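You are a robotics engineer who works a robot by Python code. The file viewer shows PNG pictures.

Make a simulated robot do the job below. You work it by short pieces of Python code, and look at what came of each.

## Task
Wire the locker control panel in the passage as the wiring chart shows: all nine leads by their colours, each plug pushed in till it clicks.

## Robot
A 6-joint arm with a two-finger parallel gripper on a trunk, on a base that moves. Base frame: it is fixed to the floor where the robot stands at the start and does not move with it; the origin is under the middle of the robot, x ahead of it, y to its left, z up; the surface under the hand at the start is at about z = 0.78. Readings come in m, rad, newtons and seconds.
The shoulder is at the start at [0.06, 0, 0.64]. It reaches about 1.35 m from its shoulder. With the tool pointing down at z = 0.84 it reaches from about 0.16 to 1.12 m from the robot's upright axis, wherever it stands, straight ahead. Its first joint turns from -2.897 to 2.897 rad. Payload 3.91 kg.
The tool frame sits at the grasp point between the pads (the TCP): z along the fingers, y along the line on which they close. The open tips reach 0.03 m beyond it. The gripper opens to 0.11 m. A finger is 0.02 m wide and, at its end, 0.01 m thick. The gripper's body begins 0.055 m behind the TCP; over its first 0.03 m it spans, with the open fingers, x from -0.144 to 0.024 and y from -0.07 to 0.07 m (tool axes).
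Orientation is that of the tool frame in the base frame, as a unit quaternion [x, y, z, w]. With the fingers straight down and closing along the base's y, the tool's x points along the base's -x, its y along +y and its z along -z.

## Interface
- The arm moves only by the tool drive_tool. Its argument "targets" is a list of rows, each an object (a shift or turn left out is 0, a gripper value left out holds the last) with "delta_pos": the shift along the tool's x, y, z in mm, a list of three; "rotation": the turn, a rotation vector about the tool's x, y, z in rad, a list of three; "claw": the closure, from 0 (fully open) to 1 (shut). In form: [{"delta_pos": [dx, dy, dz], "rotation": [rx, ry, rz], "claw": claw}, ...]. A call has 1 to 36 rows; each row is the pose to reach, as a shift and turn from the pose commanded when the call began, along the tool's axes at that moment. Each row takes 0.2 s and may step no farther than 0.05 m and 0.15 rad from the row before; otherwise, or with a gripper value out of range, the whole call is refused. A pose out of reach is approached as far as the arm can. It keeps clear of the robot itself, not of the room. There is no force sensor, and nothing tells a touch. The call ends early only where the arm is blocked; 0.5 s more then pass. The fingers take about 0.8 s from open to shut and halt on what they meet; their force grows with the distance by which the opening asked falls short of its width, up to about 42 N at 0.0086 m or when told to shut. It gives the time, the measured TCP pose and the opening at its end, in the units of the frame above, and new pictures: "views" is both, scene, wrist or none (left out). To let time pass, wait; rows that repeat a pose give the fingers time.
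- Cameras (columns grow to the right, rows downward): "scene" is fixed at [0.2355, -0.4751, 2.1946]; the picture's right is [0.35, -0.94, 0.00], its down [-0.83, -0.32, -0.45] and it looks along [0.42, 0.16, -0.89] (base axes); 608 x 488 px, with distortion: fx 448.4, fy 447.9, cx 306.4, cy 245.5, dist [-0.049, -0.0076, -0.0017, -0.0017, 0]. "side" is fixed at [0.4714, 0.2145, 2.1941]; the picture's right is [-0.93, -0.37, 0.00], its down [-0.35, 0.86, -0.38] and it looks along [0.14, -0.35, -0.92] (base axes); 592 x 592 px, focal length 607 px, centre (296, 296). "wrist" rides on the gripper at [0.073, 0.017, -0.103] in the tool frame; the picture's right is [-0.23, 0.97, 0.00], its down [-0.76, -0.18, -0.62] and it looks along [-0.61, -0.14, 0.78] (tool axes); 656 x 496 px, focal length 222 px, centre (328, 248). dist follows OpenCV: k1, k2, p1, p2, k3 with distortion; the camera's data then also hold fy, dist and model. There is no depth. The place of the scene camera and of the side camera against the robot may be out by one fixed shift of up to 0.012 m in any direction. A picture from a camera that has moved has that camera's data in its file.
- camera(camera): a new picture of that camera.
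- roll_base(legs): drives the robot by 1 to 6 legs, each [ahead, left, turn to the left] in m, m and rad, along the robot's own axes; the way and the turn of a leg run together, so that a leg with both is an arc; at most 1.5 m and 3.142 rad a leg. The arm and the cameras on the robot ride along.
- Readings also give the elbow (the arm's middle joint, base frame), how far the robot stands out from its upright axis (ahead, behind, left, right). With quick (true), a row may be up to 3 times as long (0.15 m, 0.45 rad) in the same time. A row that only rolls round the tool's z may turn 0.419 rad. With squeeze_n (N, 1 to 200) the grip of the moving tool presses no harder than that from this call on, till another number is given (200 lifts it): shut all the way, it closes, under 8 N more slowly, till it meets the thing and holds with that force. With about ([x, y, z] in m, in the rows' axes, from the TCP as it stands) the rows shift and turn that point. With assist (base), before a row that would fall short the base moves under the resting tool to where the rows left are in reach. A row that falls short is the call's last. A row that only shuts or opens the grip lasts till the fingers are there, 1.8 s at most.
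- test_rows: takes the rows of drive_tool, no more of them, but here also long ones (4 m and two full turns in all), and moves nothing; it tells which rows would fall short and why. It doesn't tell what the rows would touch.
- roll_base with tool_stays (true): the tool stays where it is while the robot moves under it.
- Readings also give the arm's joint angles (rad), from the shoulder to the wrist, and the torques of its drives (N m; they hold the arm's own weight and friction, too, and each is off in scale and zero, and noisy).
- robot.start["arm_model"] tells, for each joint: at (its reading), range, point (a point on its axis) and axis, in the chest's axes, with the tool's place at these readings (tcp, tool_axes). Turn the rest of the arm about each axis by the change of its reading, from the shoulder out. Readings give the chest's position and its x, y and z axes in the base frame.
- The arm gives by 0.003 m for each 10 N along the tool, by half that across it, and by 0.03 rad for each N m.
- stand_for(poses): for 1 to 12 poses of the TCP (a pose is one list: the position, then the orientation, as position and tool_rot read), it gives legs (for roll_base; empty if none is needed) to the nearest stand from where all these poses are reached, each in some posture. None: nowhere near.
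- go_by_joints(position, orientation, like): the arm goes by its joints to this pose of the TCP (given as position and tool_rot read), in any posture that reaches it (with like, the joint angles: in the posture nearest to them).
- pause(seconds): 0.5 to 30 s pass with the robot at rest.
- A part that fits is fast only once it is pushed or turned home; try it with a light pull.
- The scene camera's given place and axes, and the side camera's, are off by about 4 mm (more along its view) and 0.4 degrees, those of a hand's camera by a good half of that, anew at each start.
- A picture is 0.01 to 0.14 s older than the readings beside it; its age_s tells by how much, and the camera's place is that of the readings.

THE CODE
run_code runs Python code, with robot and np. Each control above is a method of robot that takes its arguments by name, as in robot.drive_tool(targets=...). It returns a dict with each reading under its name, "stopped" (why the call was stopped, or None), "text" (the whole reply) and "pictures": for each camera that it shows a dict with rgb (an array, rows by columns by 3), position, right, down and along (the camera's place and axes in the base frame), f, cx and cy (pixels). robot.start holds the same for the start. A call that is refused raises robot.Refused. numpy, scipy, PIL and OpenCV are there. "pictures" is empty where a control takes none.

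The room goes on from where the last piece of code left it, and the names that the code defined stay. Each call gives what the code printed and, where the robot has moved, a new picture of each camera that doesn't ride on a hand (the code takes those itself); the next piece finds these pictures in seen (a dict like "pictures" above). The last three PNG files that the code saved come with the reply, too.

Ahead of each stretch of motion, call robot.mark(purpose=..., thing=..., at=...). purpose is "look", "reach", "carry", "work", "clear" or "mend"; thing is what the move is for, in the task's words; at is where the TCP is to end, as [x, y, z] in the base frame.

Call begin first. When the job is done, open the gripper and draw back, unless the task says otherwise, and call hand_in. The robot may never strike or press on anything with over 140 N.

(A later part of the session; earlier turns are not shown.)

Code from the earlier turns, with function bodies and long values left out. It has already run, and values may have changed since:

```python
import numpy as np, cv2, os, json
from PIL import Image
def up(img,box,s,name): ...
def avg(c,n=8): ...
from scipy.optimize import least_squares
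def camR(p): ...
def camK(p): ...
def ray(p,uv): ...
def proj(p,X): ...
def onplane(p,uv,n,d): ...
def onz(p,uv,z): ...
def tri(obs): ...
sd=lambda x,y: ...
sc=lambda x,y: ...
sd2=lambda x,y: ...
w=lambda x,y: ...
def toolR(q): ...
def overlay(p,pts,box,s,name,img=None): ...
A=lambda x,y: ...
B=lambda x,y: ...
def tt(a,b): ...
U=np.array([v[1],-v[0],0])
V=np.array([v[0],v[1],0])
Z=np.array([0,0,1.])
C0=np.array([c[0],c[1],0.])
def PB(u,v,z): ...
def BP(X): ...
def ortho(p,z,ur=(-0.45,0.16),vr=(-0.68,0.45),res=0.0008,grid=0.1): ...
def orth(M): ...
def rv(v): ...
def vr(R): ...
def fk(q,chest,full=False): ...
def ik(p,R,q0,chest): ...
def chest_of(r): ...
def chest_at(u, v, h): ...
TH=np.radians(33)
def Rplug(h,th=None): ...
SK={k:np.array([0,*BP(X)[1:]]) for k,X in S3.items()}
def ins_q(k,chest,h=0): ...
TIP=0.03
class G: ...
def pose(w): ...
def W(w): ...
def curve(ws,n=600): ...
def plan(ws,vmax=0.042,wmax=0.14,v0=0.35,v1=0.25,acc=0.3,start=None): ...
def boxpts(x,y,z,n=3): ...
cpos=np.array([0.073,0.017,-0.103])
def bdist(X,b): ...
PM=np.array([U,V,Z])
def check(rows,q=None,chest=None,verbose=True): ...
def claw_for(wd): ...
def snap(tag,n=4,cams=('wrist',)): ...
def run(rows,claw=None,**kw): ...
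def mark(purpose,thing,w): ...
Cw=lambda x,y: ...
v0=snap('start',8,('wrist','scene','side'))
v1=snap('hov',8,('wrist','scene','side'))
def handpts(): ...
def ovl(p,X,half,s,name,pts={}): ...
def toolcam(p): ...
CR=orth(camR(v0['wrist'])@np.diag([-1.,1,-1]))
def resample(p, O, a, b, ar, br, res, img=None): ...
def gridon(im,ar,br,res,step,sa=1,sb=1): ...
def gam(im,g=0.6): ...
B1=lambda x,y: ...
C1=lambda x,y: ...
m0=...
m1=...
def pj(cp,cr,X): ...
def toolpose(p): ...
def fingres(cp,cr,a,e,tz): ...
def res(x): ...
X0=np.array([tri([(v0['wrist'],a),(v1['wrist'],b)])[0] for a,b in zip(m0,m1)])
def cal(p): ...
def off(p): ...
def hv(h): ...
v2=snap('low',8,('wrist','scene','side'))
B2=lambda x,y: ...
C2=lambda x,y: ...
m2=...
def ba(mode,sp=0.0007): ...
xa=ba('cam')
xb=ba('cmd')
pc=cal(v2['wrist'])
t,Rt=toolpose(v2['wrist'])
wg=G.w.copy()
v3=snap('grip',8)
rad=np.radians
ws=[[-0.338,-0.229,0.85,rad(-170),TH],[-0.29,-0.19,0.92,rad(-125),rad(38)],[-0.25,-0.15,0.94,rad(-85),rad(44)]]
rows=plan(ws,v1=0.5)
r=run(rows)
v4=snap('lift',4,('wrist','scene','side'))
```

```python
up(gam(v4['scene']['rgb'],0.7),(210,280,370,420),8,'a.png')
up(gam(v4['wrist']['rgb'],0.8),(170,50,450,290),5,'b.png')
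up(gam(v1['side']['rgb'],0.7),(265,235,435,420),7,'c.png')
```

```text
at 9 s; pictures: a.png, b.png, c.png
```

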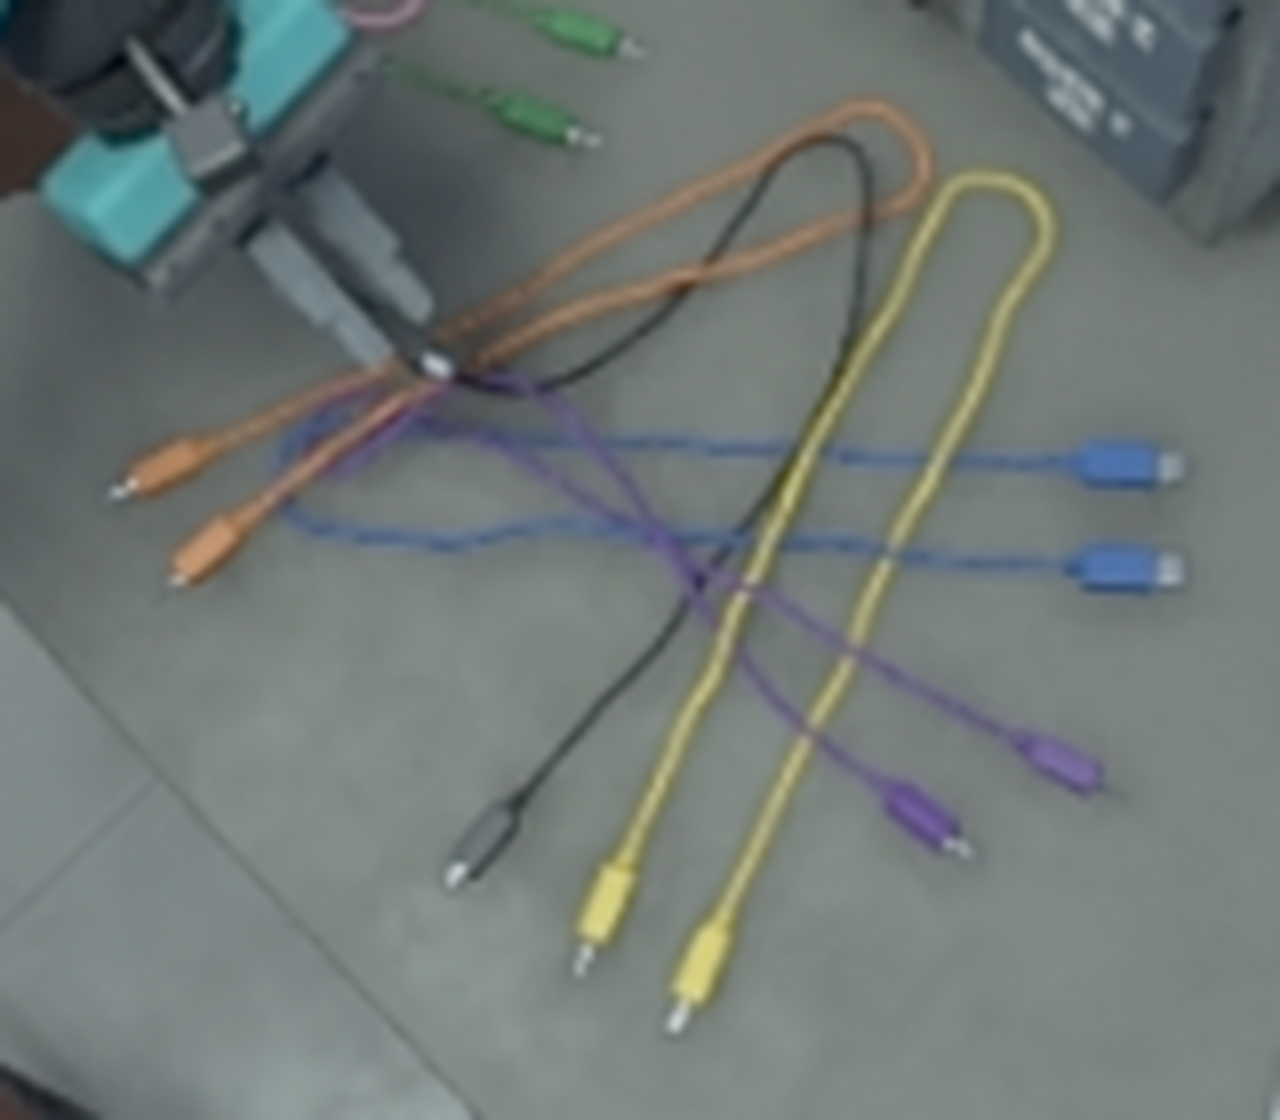

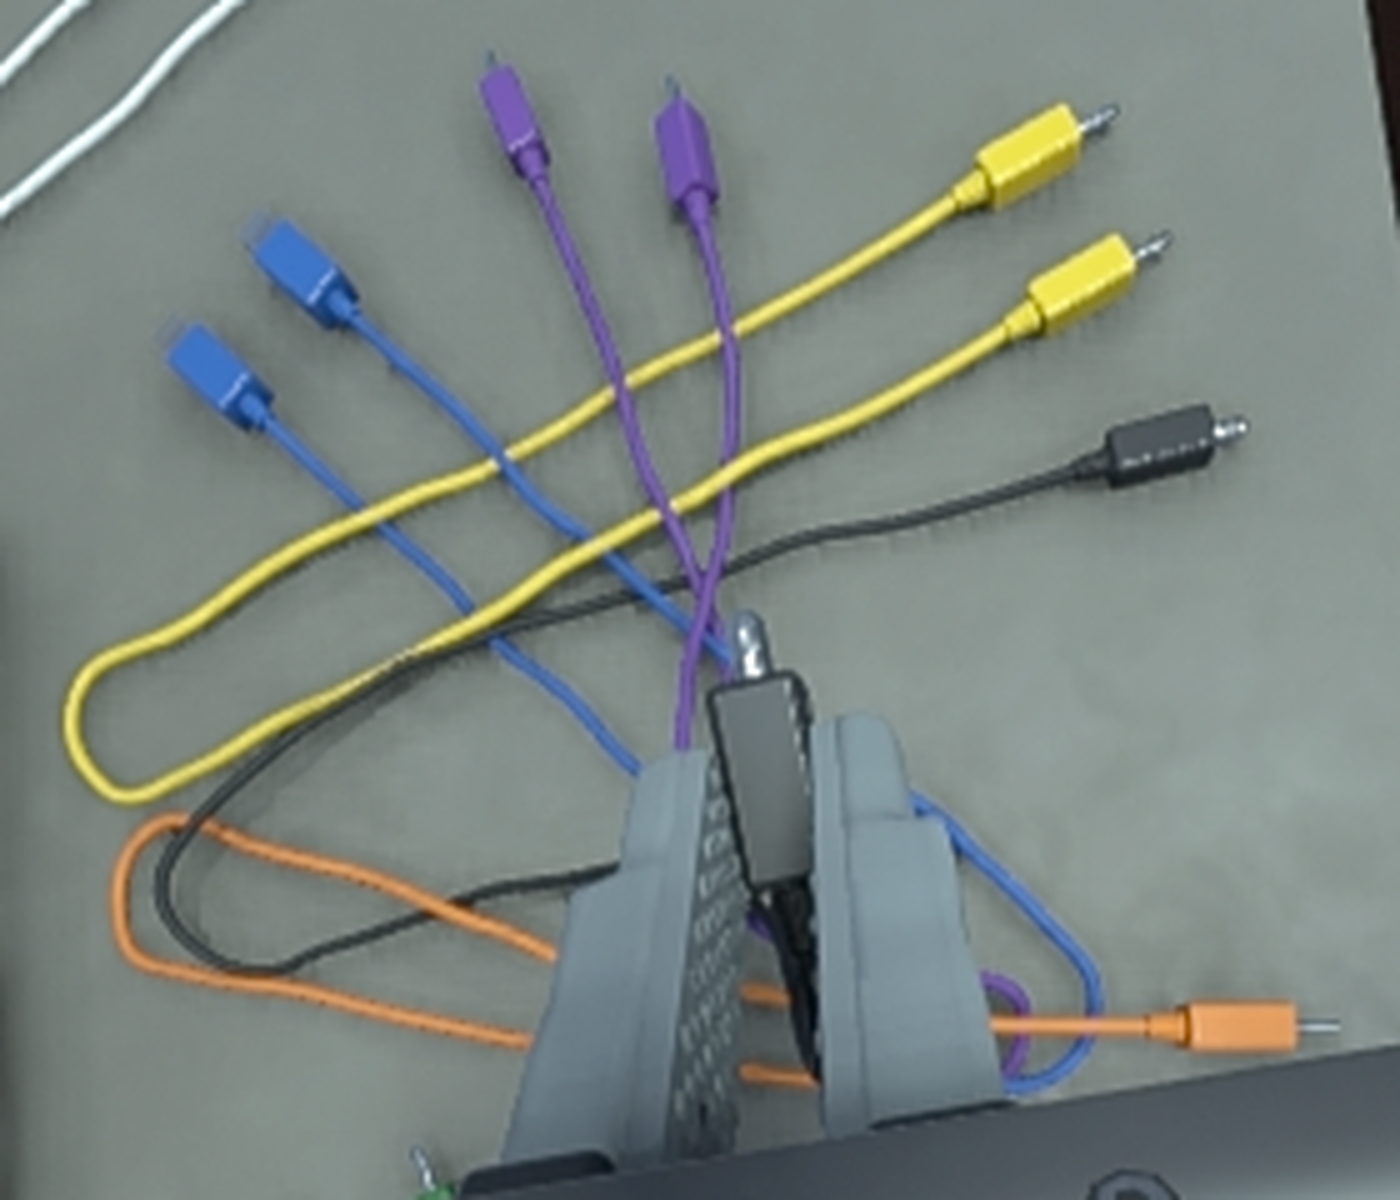

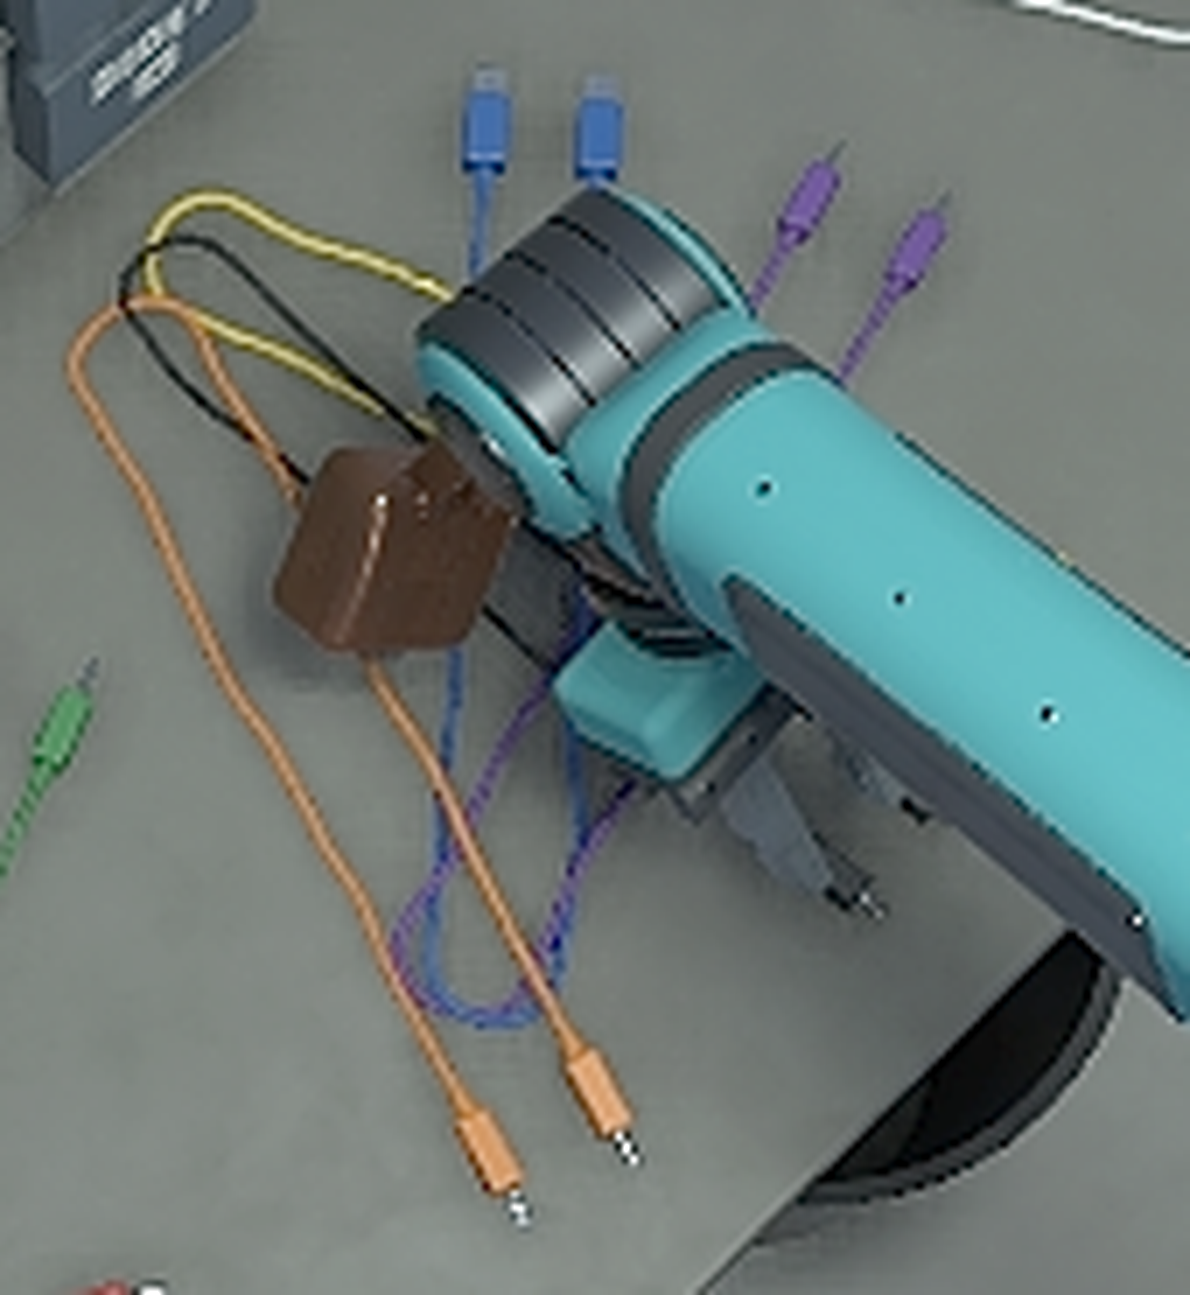

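```python
rows=plan([[-0.20,-0.11,0.96,rad(-50),rad(54)],[-0.17,-0.07,0.96,rad(-22),rad(60)]],v0=0.5,v1=0.5); check(rows)
r=run(rows)
v5=snap('s1',8,('wrist','scene','side')); print(off(v5['wrist'])*1000)
up(v5['wrist']['rgb'],(0,0,656,330),2,'a.png')
rows=plan([[-0.11,0.07,0.95,rad(0),rad(58)]],v0=0.5,v1=0.5); check(rows)
r=run(rows)
v6=snap('s2',8,('wrist','scene','side')); print(off(v6['wrist'])*1000)
up(v6['wrist']['rgb'],(0,0,656,330),2,'b.png')
Image.fromarray(ortho(v6['side'],0.783)).save('c.png')
```

```text
10 rows; q end [  4. -11. 122. -68.  39. -93.] margin [158.  73.  25.  96.  31.  79.] min|q6| 39.0 {}
t 11.8 err mm [-1.1  1.2  0.1] mrad [-2. -1.  7.] width 0.0119 q [  3. -11. 122. -68.  39. -93.]
[-1.2518  1.7209  1.8595]
5 rows; q end [  -1.   -4.  116.  -60.   24. -109.] margin [161.  74.  26.  97.  78.  63.] min|q6| 24.0 {}
t 13.9 err mm [2.4 3.1 1.1] mrad [-3.  1. -2.] width 0.0119 q [  -1.   -4.  115.  -60.   25. -109.]
[2.6216 2.4908 1.6611]
at 14 s; pictures: scene, side, a.png, b.png, c.png
```

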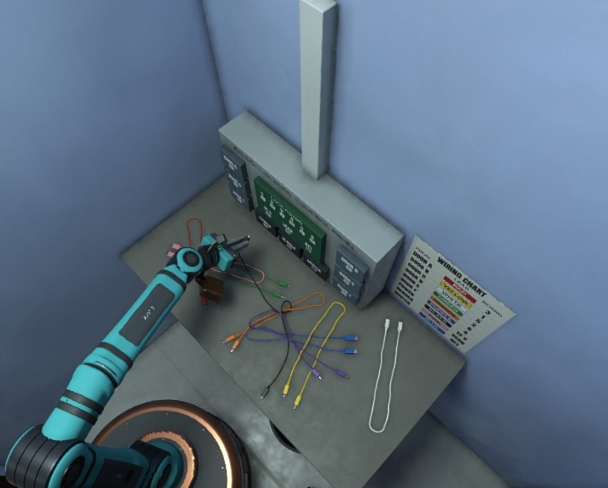

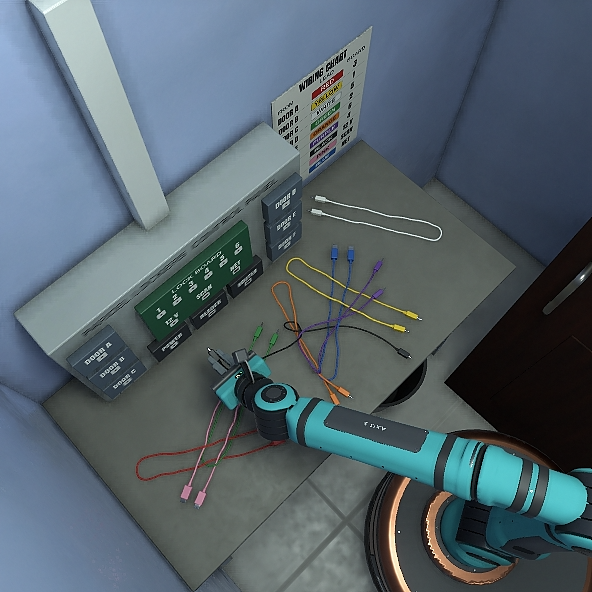

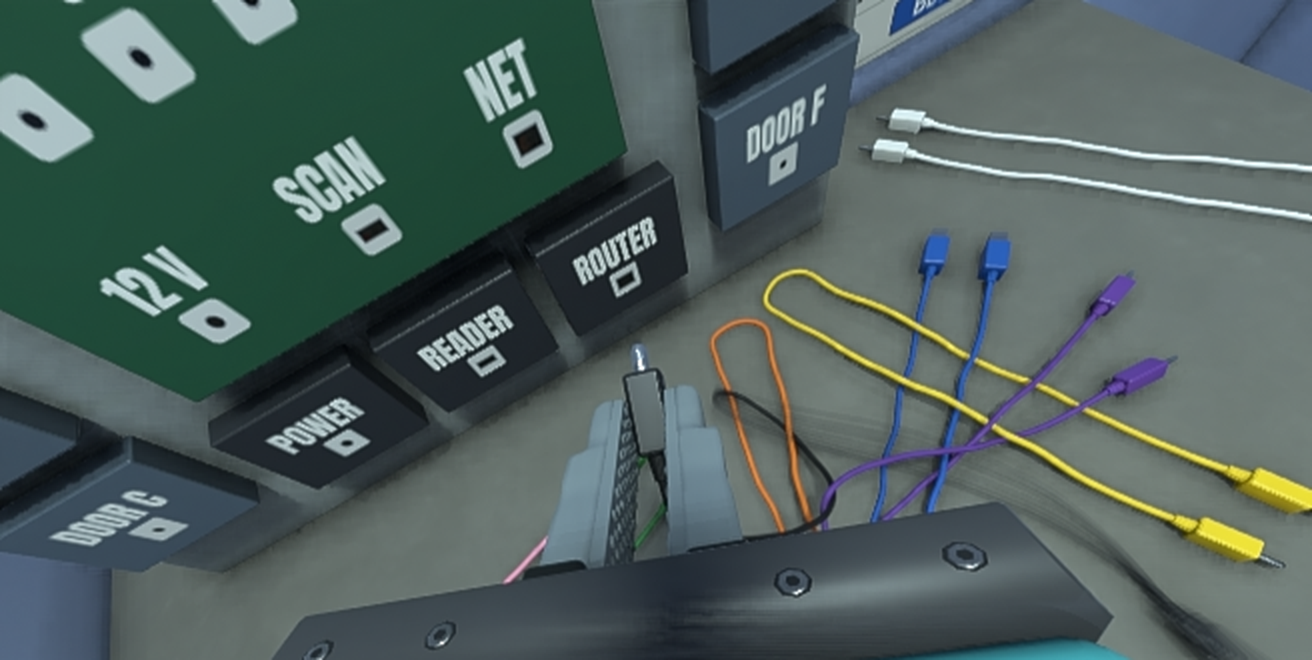

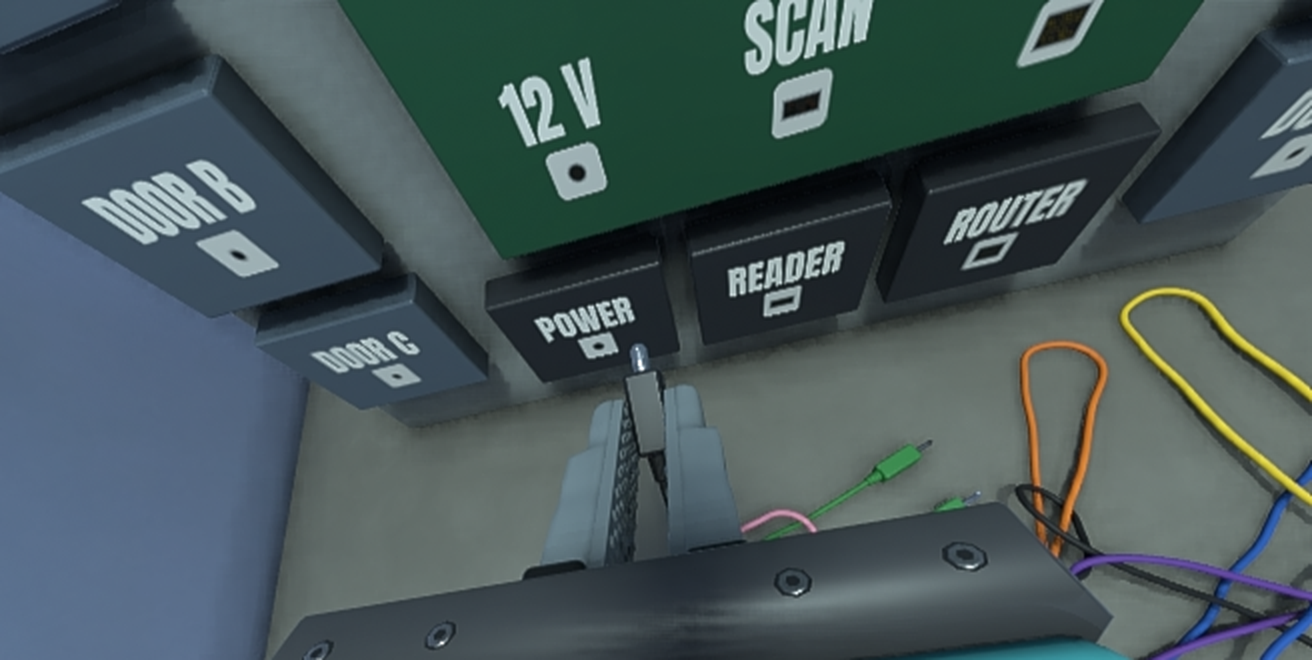

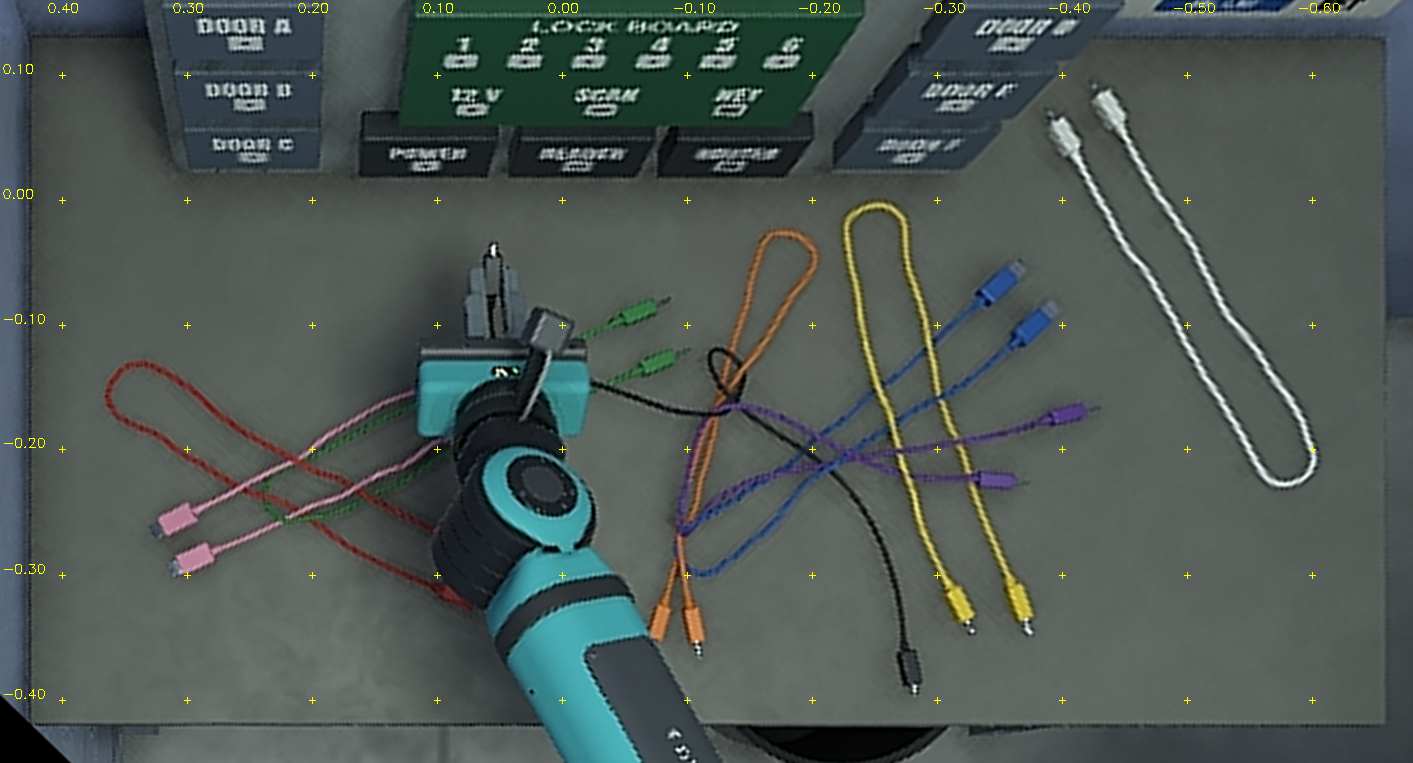

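```python
def face(p,vr_,zr,res,u=0.0):  # columns run to the right (falling v), rows downward
    return resample(p,C0+u*U,-V,-Z,(-vr_[1],-vr_[0]),(-zr[1],-zr[0]),res)
def facegrid(p,vr_,zr,res,step,u=0.0,g=0.8):
    return gridon(gam(face(p,vr_,zr,res,u),g),(-vr_[1],-vr_[0]),(-zr[1],-zr[0]),res,step,-1,-1)
Image.fromarray(facegrid(cal(v5['wrist']),(-0.31,0.31),(0.80,1.08),0.00045,0.05)).save('a.png')
Image.fromarray(facegrid(cal(v6['wrist']),(-0.31,0.31),(0.80,1.08),0.00045,0.05)).save('b.png')
Image.fromarray(np.hstack([facegrid(cal(v6['wrist']),(0.06,0.12),(0.935,0.995),0.0001,0.01),facegrid(cal(v5['wrist']),(-0.01,0.05),(1.01,1.07),0.0001,0.01)])).save('c.png')
```

```text
Traceback (most recent call last):
  File "code19", line 8, in <module>
    Image.fromarray(np.hstack([facegrid(cal(v6['wrist']),(0.06,0.12),(0.935,0.995),0.0001,0.01),facegrid(cal(v5['wrist']),(-0.01,0.05),(1.01,1.07),0.0001,0.01)])).save('c.png')
                    ~~~~~~~~~^^^^^^^^^^^^^^^^^^^^^^^^^^^^^^^^^^^^^^^^^^^^^^^^^^^^^^^^^^^^^^^^^^^^^^^^^^^^^^^^^^^^^^^^^^^^^^^^^^^^^^^^^^^^^^^^^^^^^^^^^^^^^^^^^^^^
ValueError: all the input array dimensions except for the concatenation axis must match exactly, but along dimension 0, the array at index 0 has size 600 and the array at index 1 has size 601
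at 14 s; pictures: a.png, b.png
```

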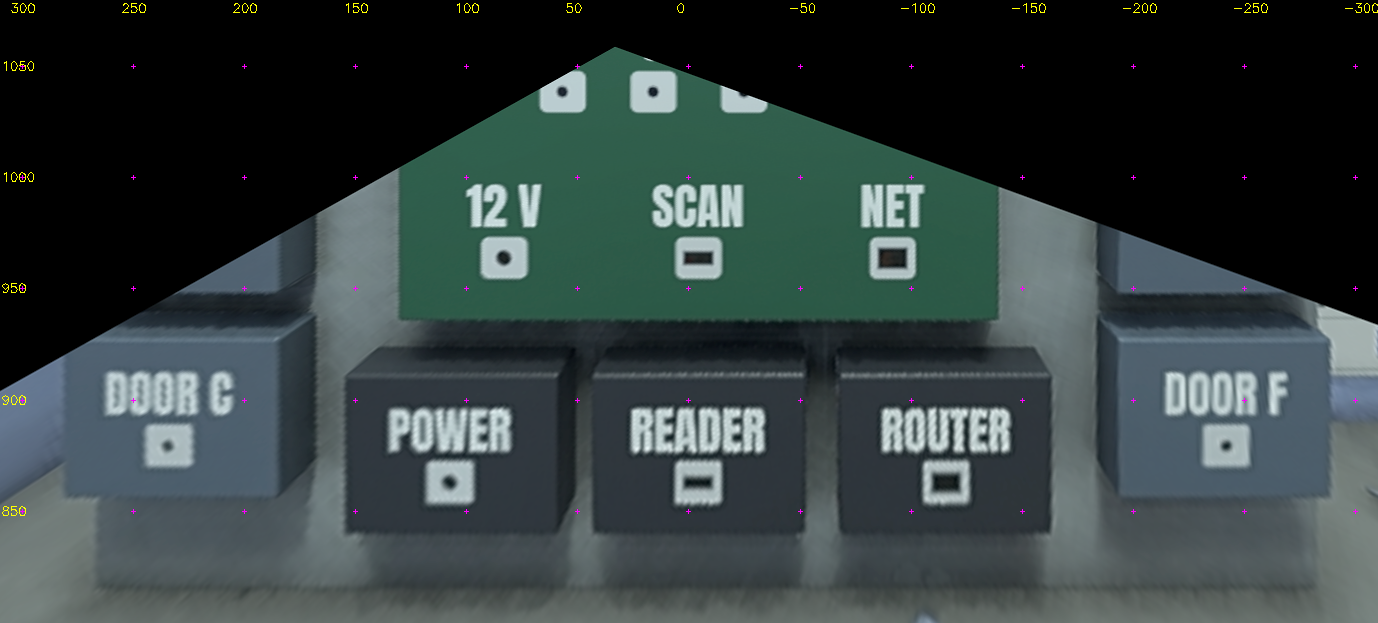

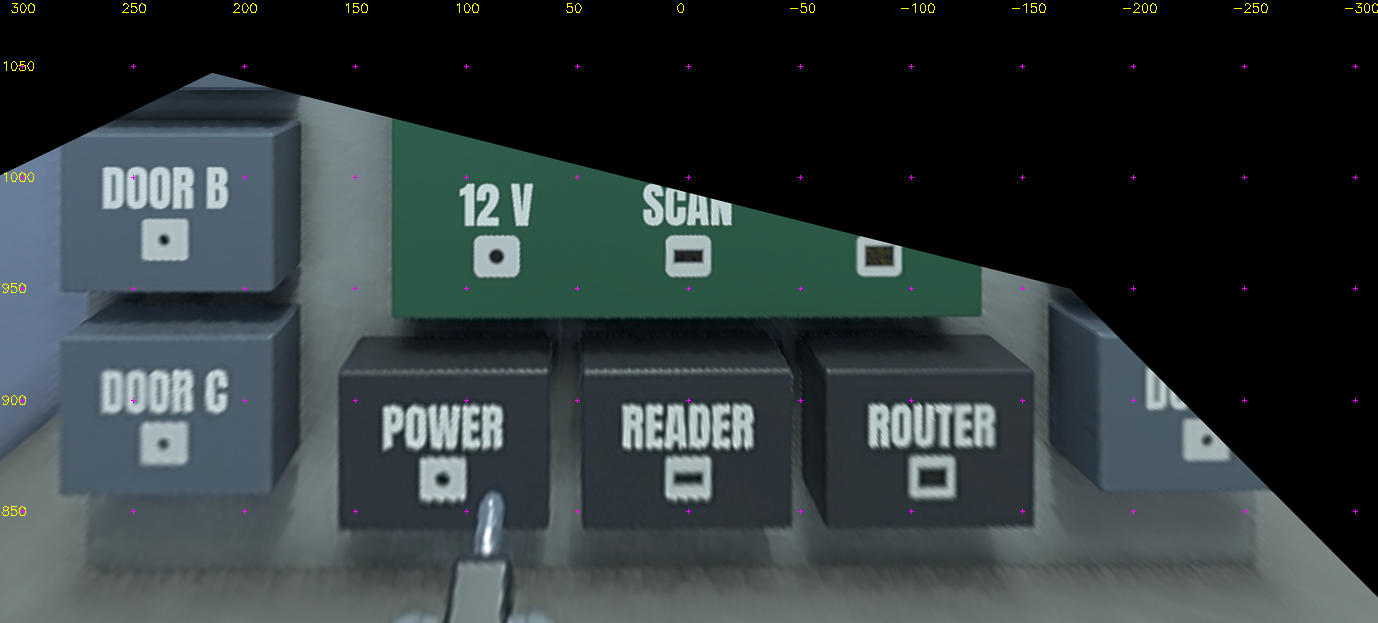

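```python
def resample(p,O,a,b,ar,br,res,img=None):
    ss=ar[0]+(np.arange(int(round((ar[1]-ar[0])/res)))+.5)*res; ts=br[0]+(np.arange(int(round((br[1]-br[0])/res)))+.5)*res
    S_,T_=np.meshgrid(ss,ts); X=O+S_[...,None]*np.array(a)+T_[...,None]*np.array(b)
    if 'dist' in p: uv=proj(p,X.reshape(-1,3)).reshape(*S_.shape,2)
    else:
        c=(X-p['position'])@camR(p).T; zz=np.maximum(c[...,2:],1e-4); uv=c[...,:2]/zz*p['f']+[p['cx'],p['cy']]
    uv=uv.astype(np.float32)-0.5
    return cv2.remap(p['rgb'] if img is None else img,uv[...,0],uv[...,1],cv2.INTER_CUBIC)
from scipy.special import erf
HOLE={k:(2.6,2.6,2.6) for k in SK}; HOLE.update({'POWER':(3.3,3.3,3.3),'12V':(3.3,3.3,3.3),'SCAN':(7.2,3.2,.3),'READER':(7.2,3.2,.3),'NET':(6.9,5,.3),'ROUTER':(6.9,5,.3)})
def rrect(x,y,a,b,r):
    qx=np.abs(x)-a+r;qy=np.abs(y)-b+r; return np.hypot(np.maximum(qx,0),np.maximum(qy,0))+np.minimum(np.maximum(qx,qy),0)-r
def plate(pc,X,k,search=0.007,Vd=None):
    Vd=V if Vd is None else Vd; res=0.0003; H=0.0135+search
    cs=proj(pc,np.array([X+a*0.012*Vd+b*0.011*Z for a in (-1,1) for b in (-1,1)]))
    if (X-pc['position'])@pc['along']<0.02 or cs.min()<0 or cs[:,0].max()>656 or cs[:,1].max()>496: return None
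    im=resample(pc,X,-Vd,-Z,(-H,H),(-H,H),res).astype(np.float32).mean(2); n=im.shape[0]
    g=(np.arange(n)+.5)*res*1000-H*1000; gx,gy=np.meshgrid(g,g); ha,hb,hr=HOLE[k]
    def model(x,y,a=10.8,b=9.8,s=0.7,hs=0,s2=None):
        return 0.5*(1-erf(rrect(x,y,a,b,2.5)/s))-0.5*(1-erf(rrect(x,y,ha+hs,hb+hs,max(hr+hs,.1) if hr>1 else hr)/s))
    t=(np.arange(86)+.5)*0.3-12.9; T=model(*np.meshgrid(t,t)).astype(np.float32)
    cc=cv2.matchTemplate(im,T,cv2.TM_CCOEFF_NORMED); j,i=np.unravel_index(cc.argmax(),cc.shape); c0=np.array([g[i]+12.75,g[j]+12.75])
    if cc.max()<0.6: return None
    for it in range(2):
        m=(np.abs(gx-c0[0])<13.5)&(np.abs(gy-c0[1])<12.2); x_,y_,d=gx[m],gy[m],im[m]; lo,hi=np.percentile(d,[10,90])
        def f(z):
            o=0.5*(1-erf(rrect(x_-z[0],y_-z[1],z[2],z[3],2.5)/z[4])); h=0.5*(1-erf(rrect(x_-z[0],y_-z[1],ha+z[5],hb+z[5],hr+z[5] if hr>1 else hr)/z[4]))
            return (z[6]+(z[7]-z[6])*o+(z[8]-z[7])*h-d)/(hi-lo)
        s=least_squares(f,[*c0,10.8,9.8,0.8,0,lo,hi,lo*0.6],loss='soft_l1',f_scale=0.08); c0=s.x[:2]
    Xf=X-c0[0]/1000*Vd-c0[1]/1000*Z
    return dict(uv=proj(pc,Xf),X=Xf,size=s.x[2:6],rms=float(np.sqrt(np.mean(s.fun**2))),cc=float(cc.max()))
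OBS=[]
for v in (v4,v5,v6):
    pc=cal(v['wrist']); ob={}
    for k in SK:
        d=plate(pc,PB(0.009,SK[k][1]-0.003,SK[k][2]-0.003),k)
        if d: print(v['wrist']['tag'],k,BP(d['X']),d['size'].round(2),round(d['rms'],3),round(d['cc'],2)); ob[k]=d['uv']
    OBS.append((v['wrist'],ob))
Image.fromarray(np.hstack([facegrid(cal(v6['wrist']),(0.06,0.12),(0.93,0.99),0.0001,0.01,0.009),facegrid(cal(v5['wrist']),(-0.01,0.05),(1.01,1.07),0.0001,0.01,0.009)])).save('c.png')
```

```text
lift F [ 0.009  -0.2493  0.872 ] [10.95  9.8   0.97 -0.29] 0.043 0.98
lift ROUTER [ 0.009  -0.1178  0.8549] [10.93  9.87  0.95 -0.17] 0.062 0.98
s1 C [0.009  0.2444 0.872 ] [10.97  9.85  1.24 -0.2 ] 0.062 0.98
s1 F [ 0.009  -0.2485  0.8719] [10.83  9.88  1.16 -0.3 ] 0.042 0.98
s1 12V [0.009  0.0881 0.9595] [10.76  9.71  0.77  0.05] 0.059 0.98
s1 SCAN [ 0.009  -0.0025  0.9594] [10.7   9.69  0.79 -0.28] 0.054 0.98
s1 NET [ 0.009  -0.093   0.9593] [10.6   9.68  0.77 -0.24] 0.043 0.98
s1 POWER [0.009  0.1134 0.8549] [11.01 10.    1.38 -0.11] 0.043 0.98
s1 READER [ 0.009  -0.0024  0.8548] [10.93 10.16  1.19 -0.43] 0.054 0.97
s1 ROUTER [ 0.009  -0.118   0.8548] [10.8  10.03  1.29 -0.31] 0.055 0.97
s2 B [0.009  0.2448 0.9667] [10.95  9.84  0.68 -0.14] 0.066 0.98
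s2 C [0.009  0.2452 0.8705] [11.03  9.97  1.29 -0.22] 0.057 0.98
s2 12V [0.009  0.0881 0.9588] [10.75  9.79  0.55  0.11] 0.071 0.98
s2 SCAN [ 0.009  -0.0025  0.9589] [10.63  9.74  0.58 -0.29] 0.068 0.98
s2 POWER [0.009  0.1135 0.8536] [10.91 10.28  1.07 -0.02] 0.071 0.97
s2 READER [ 0.009  -0.0024  0.854 ] [10.79 10.21  1.1  -0.33] 0.073 0.97
s2 ROUTER [ 0.009  -0.1177  0.8545] [10.75  9.9   1.39 -0.35] 0.048 0.97
at 14 s; pictures: c.png
```

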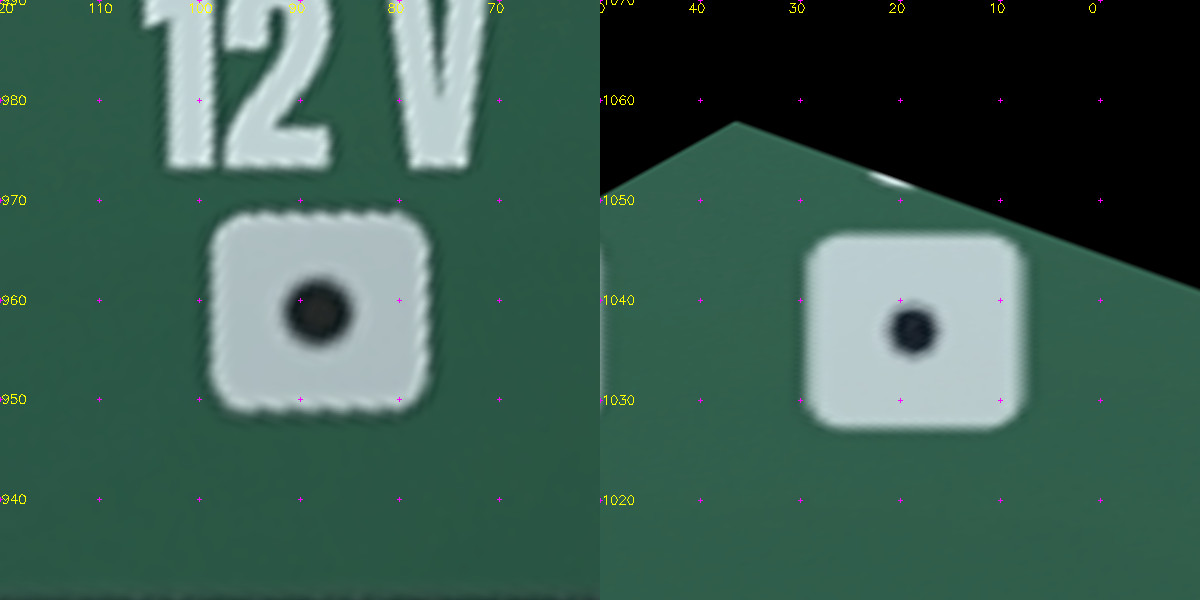

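```python
B3=lambda x,y:(130+x/5,130+y/5); C3=lambda x,y:(460+x/7,120+y/7); B4=lambda x,y:(170+x/5,50+y/5)
m3={0:B3(43,470),1:B3(276,366),2:B3(645,263),4:C3(433,208),5:C3(978,295),6:B3(188,778),7:B3(415,688),9:C3(252,788),10:C3(740,893)}
m4={0:B4(1118,108),6:B4(957,200)}
BAV=[dict(p=v0['wrist'],f=dict(enumerate(m0)),s={}),dict(p=v1['wrist'],f=dict(enumerate(m1)),s={}),dict(p=v2['wrist'],f=dict(enumerate(m2)),s={}),dict(p=v3,f=m3,s={}),
 dict(p=v4['wrist'],f=m4,s=OBS[0][1]),dict(p=v5['wrist'],f={},s=OBS[1][1]),dict(p=v6['wrist'],f={},s=OBS[2][1])]
BAV[5]['s']['3']=proj(cal(v5['wrist']),PB(0.009,0.0187,1.0370))
# layout: u0,v0,yaw, door dv, zA,zB,zC, pitch,z1, dv2,z2, dv3,z3
L0=np.array([0.009,-0.002,0,0.246,1.063,0.967,0.871,0.042,1.037,0.09,0.959,0.115,0.854]); Ls=np.array([.02,.02,.02,.002,.002,.002,.005,.0004,.005,.002,.005,.002,.005])
def layout(L):
    u0,vc,ya,dd,zA,zB,zC,pi_,z1,d2,z2,d3,z3=L; Vv=rv([0,0,ya])@V; O=PB(u0,vc,0)
    t={'A':(dd,zA),'B':(dd,zB),'C':(dd,zC),'D':(-dd,zA),'E':(-dd,zB),'F':(-dd,zC),'12V':(d2,z2),'SCAN':(0,z2),'NET':(-d2,z2),'POWER':(d3,z3),'READER':(0,z3),'ROUTER':(-d3,z3)}
    t.update({str(i+1):((2.5-i)*pi_,z1) for i in range(6)})
    return {k:O+a*Vv+b*Z for k,(a,b) in t.items()}
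def rvf(v): return cv2.Rodrigues(np.asarray(v,float))[0]
def vrf(R): return cv2.Rodrigues(R)[0].ravel()
def bundle(x0=None):
    n=len(BAV); NF=len(X0)
    pre=[(toolpose(b['p']),b['p']['cmd'],(np.array(b['p']['r']['position']),toolR(b['p']['r']['tool_rot']))) for b in BAV]
    def res(x):
        cp=cpos+x[:3]; cr=CR@rvf(x[3:6]).T; a,e,tz=x[6:9]; zc=x[9]; oc=x[10:13]; L=x[13:26]; X=x[26:26+3*NF].reshape(-1,3); D=x[26+3*NF:].reshape(-1,6); SS=layout(L)
        out=[x[:3]/0.0025,x[3:6]/0.004,[(a-0.01)/0.0005,e/0.0005,(tz-0.03)/0.0007],fingres(cp,cr,a,e,tz)/0.3,(X[:,2]-zc)/0.0005,(L-L0)/Ls,[(L[4]+L[6]-2*L[5])/0.0005]]
        for b,d,(pa,pb,pr) in zip(BAV,D,pre):
            t=pa[0]+d[:3]; Rt=rvf(d[3:])@pa[1]
            out+=[d[:3]/0.0009,d[3:]/0.003,(t-pr[0])/0.0009,vrf(Rt@pr[1].T)/0.004]
            if not b.get('nocmd'): out+=[(t-pb[0]-oc)/0.001,vrf(Rt@pb[1].T)/0.003]
            if b['f']: out.append(((pj(t+Rt@cp,cr@Rt.T,X[list(b['f'])])-np.array(list(b['f'].values())))/0.5).ravel())
            if b['s']: out.append(((pj(t+Rt@cp,cr@Rt.T,np.array([SS[k] for k in b['s']]))-np.array(list(b['s'].values())))/0.15).ravel())
        return np.concatenate(out)
    xi=np.r_[xa[:9],0.788,0,0,0,L0,X0.ravel(),np.zeros(6*n)]
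    if x0 is not None: xi[:len(x0)]=x0
    sol=least_squares(res,xi,x_scale=1e-3,loss='soft_l1',max_nfev=60); x=sol.x; cov=np.linalg.inv(sol.jac.T@sol.jac); sd_=np.sqrt(np.diag(cov))
    print('cost',round(sol.cost,1),len(sol.fun)-len(x),'cam',(x[:9]*1000).round(2),(sd_[:6]*1000).round(2),'zc',x[9].round(4),sd_[9].round(4),'oc',(PM@x[10:13]*1000).round(2)); print('L',(x[13:26]*1000).round(1),(sd_[13:26]*1000).round(1))
    G.x=x; G.cp=cpos+x[:3]; G.cr=CR@rv(x[3:6]).T; G.L=x[13:26]; G.S=layout(G.L); G.oc=PM@x[10:13]; G.zc=x[9]
    for b,d,(pa,pb,pr) in zip(BAV,x[26+3*NF:].reshape(-1,6),pre):
        t=pa[0]+d[:3]; Rt=rv(d[3:])@pa[1]; b['pose']=(t,Rt)
        e=np.abs(pj(t+Rt@G.cp,G.cr@Rt.T,np.array([G.S[k] for k in b['s']]))-np.array(list(b['s'].values()))).max() if b['s'] else 0
        print(b['p']['tag'],'true-cmd',(PM@(t-pb[0])*1000).round(1),(PM@vr(Rt@pb[1].T)*1000).round(1),'true-cam',(PM@d[:3]*1000).round(1),(PM@d[3:]*1000).round(1),'true-read',(PM@(t-pr[0])*1000).round(1),'px',round(e,2))
    return x,cov
xx,cov=bundle()
def withpose(p,t,Rt):
    q=dict(p); q['position']=t+Rt@G.cp; q['right'],q['down'],q['along']=G.cr@Rt.T; return q
t,Rt=BAV[3]['pose']; pc=withpose(v3,t,Rt); print('tip at grip',BP(t+TIP*Rt[:,2]),'cam',BP(pc['position']))
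Xp=onz(pc,B3(939,210),G.zc); print('pin',BP(Xp),Rt.T@(Xp-t))
# does the plug stay put in the hand?
ims=[np.array(Image.fromarray(gam(p['rgb'],0.7)[162:242,295:350]).resize((440,640),Image.BICUBIC)) for p in (v3,v5['wrist'],v6['wrist'])]
Image.fromarray(np.hstack(ims)).save('a.png')
```

```text
cost 42.2 197 cam [-2.43  1.3   1.01  0.45 -4.09  2.74  9.58  0.86 29.91] [0.39 0.25 0.59 1.6  1.88 1.25] zc 0.7871 0.0011 oc [-1.1   1.29  1.5 ]
L [   7.6   -2.5    1.5  245.7 1062.7  967.4  872.1   42.2 1036.7   90.2  959.3  115.3  855. ] [1.2 0.5 2.1 1.  0.8 0.8 1.1 0.3 0.7 0.4 0.8 0.5 1.1]
start true-cmd [0.  0.9 1.1] [-0.  -0.2 -0.4] true-cam [ 0.1 -0.3 -0.5] [-0.  -0.2 -0.4] true-read [0.  0.9 1.1] px 0
hov true-cmd [-1.7  1.6  1.7] [ 1.2  1.3 -2.2] true-cam [-0.2  1.9 -0.6] [ 0.7 -0.2 -0.3] true-read [-0.5 -0.   0. ] px 0
low true-cmd [-1.8  0.8  1.5] [-2.2  0.7  0.8] true-cam [-0.6 -0.5 -0.4] [-0.1  0.5  0.5] true-read [0.6 0.4 0.9] px 0
grip true-cmd [-2.2  0.8  1.2] [ 1.9 -0.7  0.7] true-cam [ 0.1 -0.1 -0.6] [-1.7  2.2 -0.4] true-read [ 0.7 -0.6  0.8] px 0
lift true-cmd [-0.7  1.5  2.7] [ 2.8  0.5 -4.9] true-cam [ 0.5 -0.2 -2. ] [-2.9 -2.   1.9] true-read [ 0.6 -0.4  0.6] px 0.09
s1 true-cmd [-1.6  1.7  1.5] [-2.   0.5  4.8] true-cam [-0.3 -0.1 -0.4] [-0.7  0.   1.2] true-read [-0.5  0.5  1.4] px 0.07
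s2 true-cmd [2.1 2.6 1.2] [-0.4  2.2 -1.3] true-cam [-0.5  0.1 -0.5] [-0.2 -2.9 -1.5] true-read [-0.3 -0.5  0.1] px 0.05
tip at grip [-0.3411 -0.2305  0.788 ] cam [-0.3311 -0.2109  0.9372]
pin [-0.3665 -0.2342  0.7871] [ 0.0211 -0.0003  0.0447]
at 14 s; pictures: a.png
```

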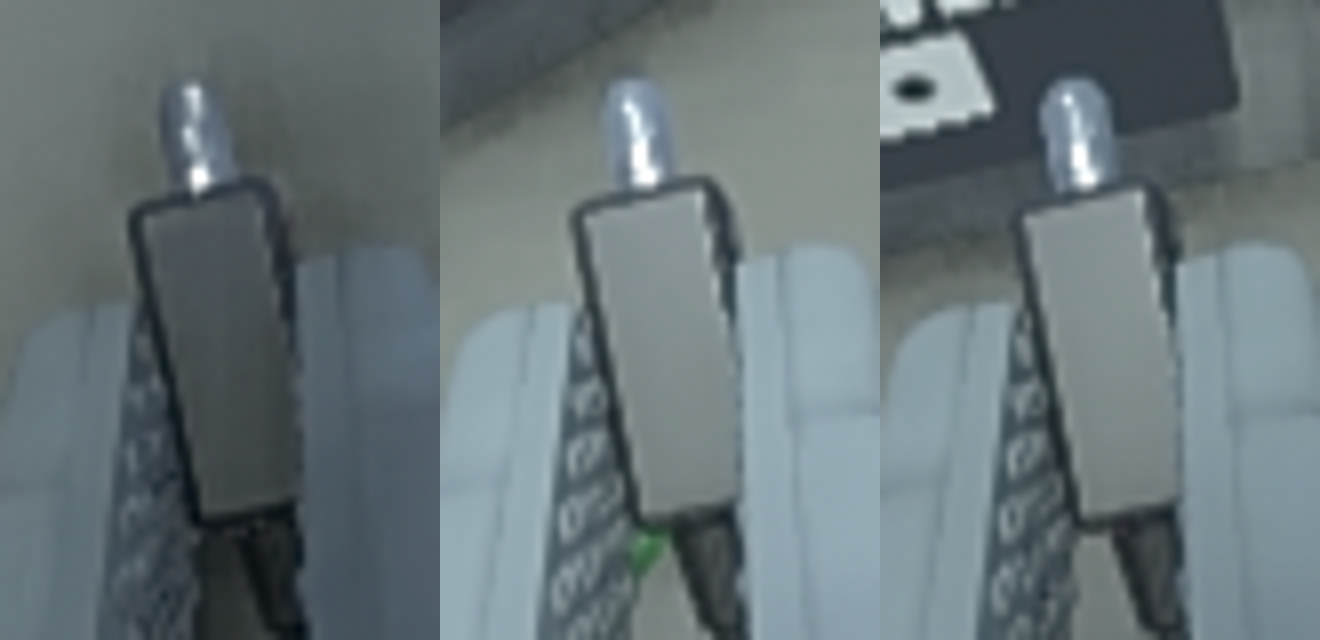

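```python
def pnp(p,keys=None,skip=(),verbose=True,search=0.006):
    ta,Ra=toolpose(p); tr=np.array(p['r']['position']); t=(ta+tr)/2; Rt=Ra; t0=t.copy(); Vv=rv([0,0,G.L[2]])@V
    for it in range(2):
        pc=withpose(p,t,Rt); ob={};qq={}
        for k in (keys or G.S):
            if k in skip or k in G.done: continue
            uv=proj(pc,G.S[k]); 
            if uv[1]>262+(500-uv[0])*0.17-8 and 105<uv[0]<560 or uv[1]>320: continue
            d=plate(pc,G.S[k],k,search=(0.012 if it==0 else 0.002),Vd=Vv)
            if d and d['rms']<0.16 and abs(d['size'][0]-10.8)<0.8: ob[k]=d['uv'];qq[k]=(round(d['rms'],2),round(d['size'][1],1))
        if not ob: print('no plates'); break
        XS=np.array([G.S[k] for k in ob]);UV=np.array(list(ob.values()))
        def f(d):
            R=rvf(d[3:])@Ra; tt=t0+d[:3]
            return np.r_[d[:3]/0.001,d[3:]/0.003,((pj(tt+R@G.cp,G.cr@R.T,XS)-UV)/0.15).ravel()]
        s=least_squares(f,np.zeros(6),x_scale=1e-3,loss='soft_l1'); t=t0+s.x[:3]; Rt=rv(s.x[3:])@Ra
    p['pose']=(t,Rt); p['obs']=ob
    if verbose and ob: print('pnp',qq,'px',(s.fun[6:]*0.15).round(2),'d',(PM@s.x[:3]*1000).round(1),(PM@s.x[3:]*1000).round(1),'true-cmd',(PM@(t-p['cmd'][0])*1000).round(1),(PM@vr(Rt@p['cmd'][1].T)*1000).round(1))
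    return t,Rt
G.done=set()
G.pin=np.array([0.0211,-0.0003,0.0447])
def w_for_pin(X,h=None,th=None,o=None):
    h=G.L[2] if h is None else h; th=TH if th is None else th; R=Rplug(h,th); t=X-R@G.pin
    return np.r_[BP(t+TIP*R[:,2])-(G.oc if o is None else o),h,th,0]
def pinerr(p,k):
    t,Rt=p['pose']; e=PM@(t+Rt@G.pin-G.S[k])*1000; a=PM@vr(Rt@Rplug(G.L[2]).T)*1000; print('pin - socket (u,v,z) mm',e.round(2),'tool turn mrad',a.round(1)); return e/1000
def sockview(p,k,name,half=45,s=7,extra=None):
    pc=withpose(p,*p['pose']); t,Rt=p['pose']; return ovl(pc,G.S[k]-0.008*U,half,s,name,{'s':G.S[k],'p':t+Rt@G.pin})
ws_=w_for_pin(G.S['POWER']-0.025*U); w1=ws_.copy(); w1[0]-=0.035; w1[2]+=0.004
rows=plan([w1,ws_],v0=0.5); check(rows); r=run(rows)
v7=snap('st',8); pnp(v7); e=pinerr(v7,'POWER'); up(v7['rgb'],(0,0,656,330),2,'a.png'); sockview(v7,'POWER','b.png')
```

```text
6 rows; q end [   1.   10.  102.  -20.   39. -145.] margin [163.  81.  33. 112.  76.  27.] min|q6| 25.0 {('cam', 'panel'): 36}
t 15.6 err mm [-2.4  0.5  0. ] mrad [-0. -0.  2.] width 0.0119 q [   1.   10.  102.  -20.   39. -144.]
pnp {'C': (0.1, np.float64(9.9)), 'POWER': (0.07, np.float64(10.1)), 'READER': (0.08, np.float64(10.0))} px [-0.    0.    0.    0.01 -0.01 -0.  ] d [-0.4  0.6 -0.2] [0.4 0.2 0.6] true-cmd [-2.6  1.7  0.1] [-2.6  1.1  1. ]
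pin - socket (u,v,z) mm [-26.54   0.41  -1.47] tool turn mrad [-2.6  1.1  1. ]
at 16 s; pictures: scene, side, a.png, b.png
```

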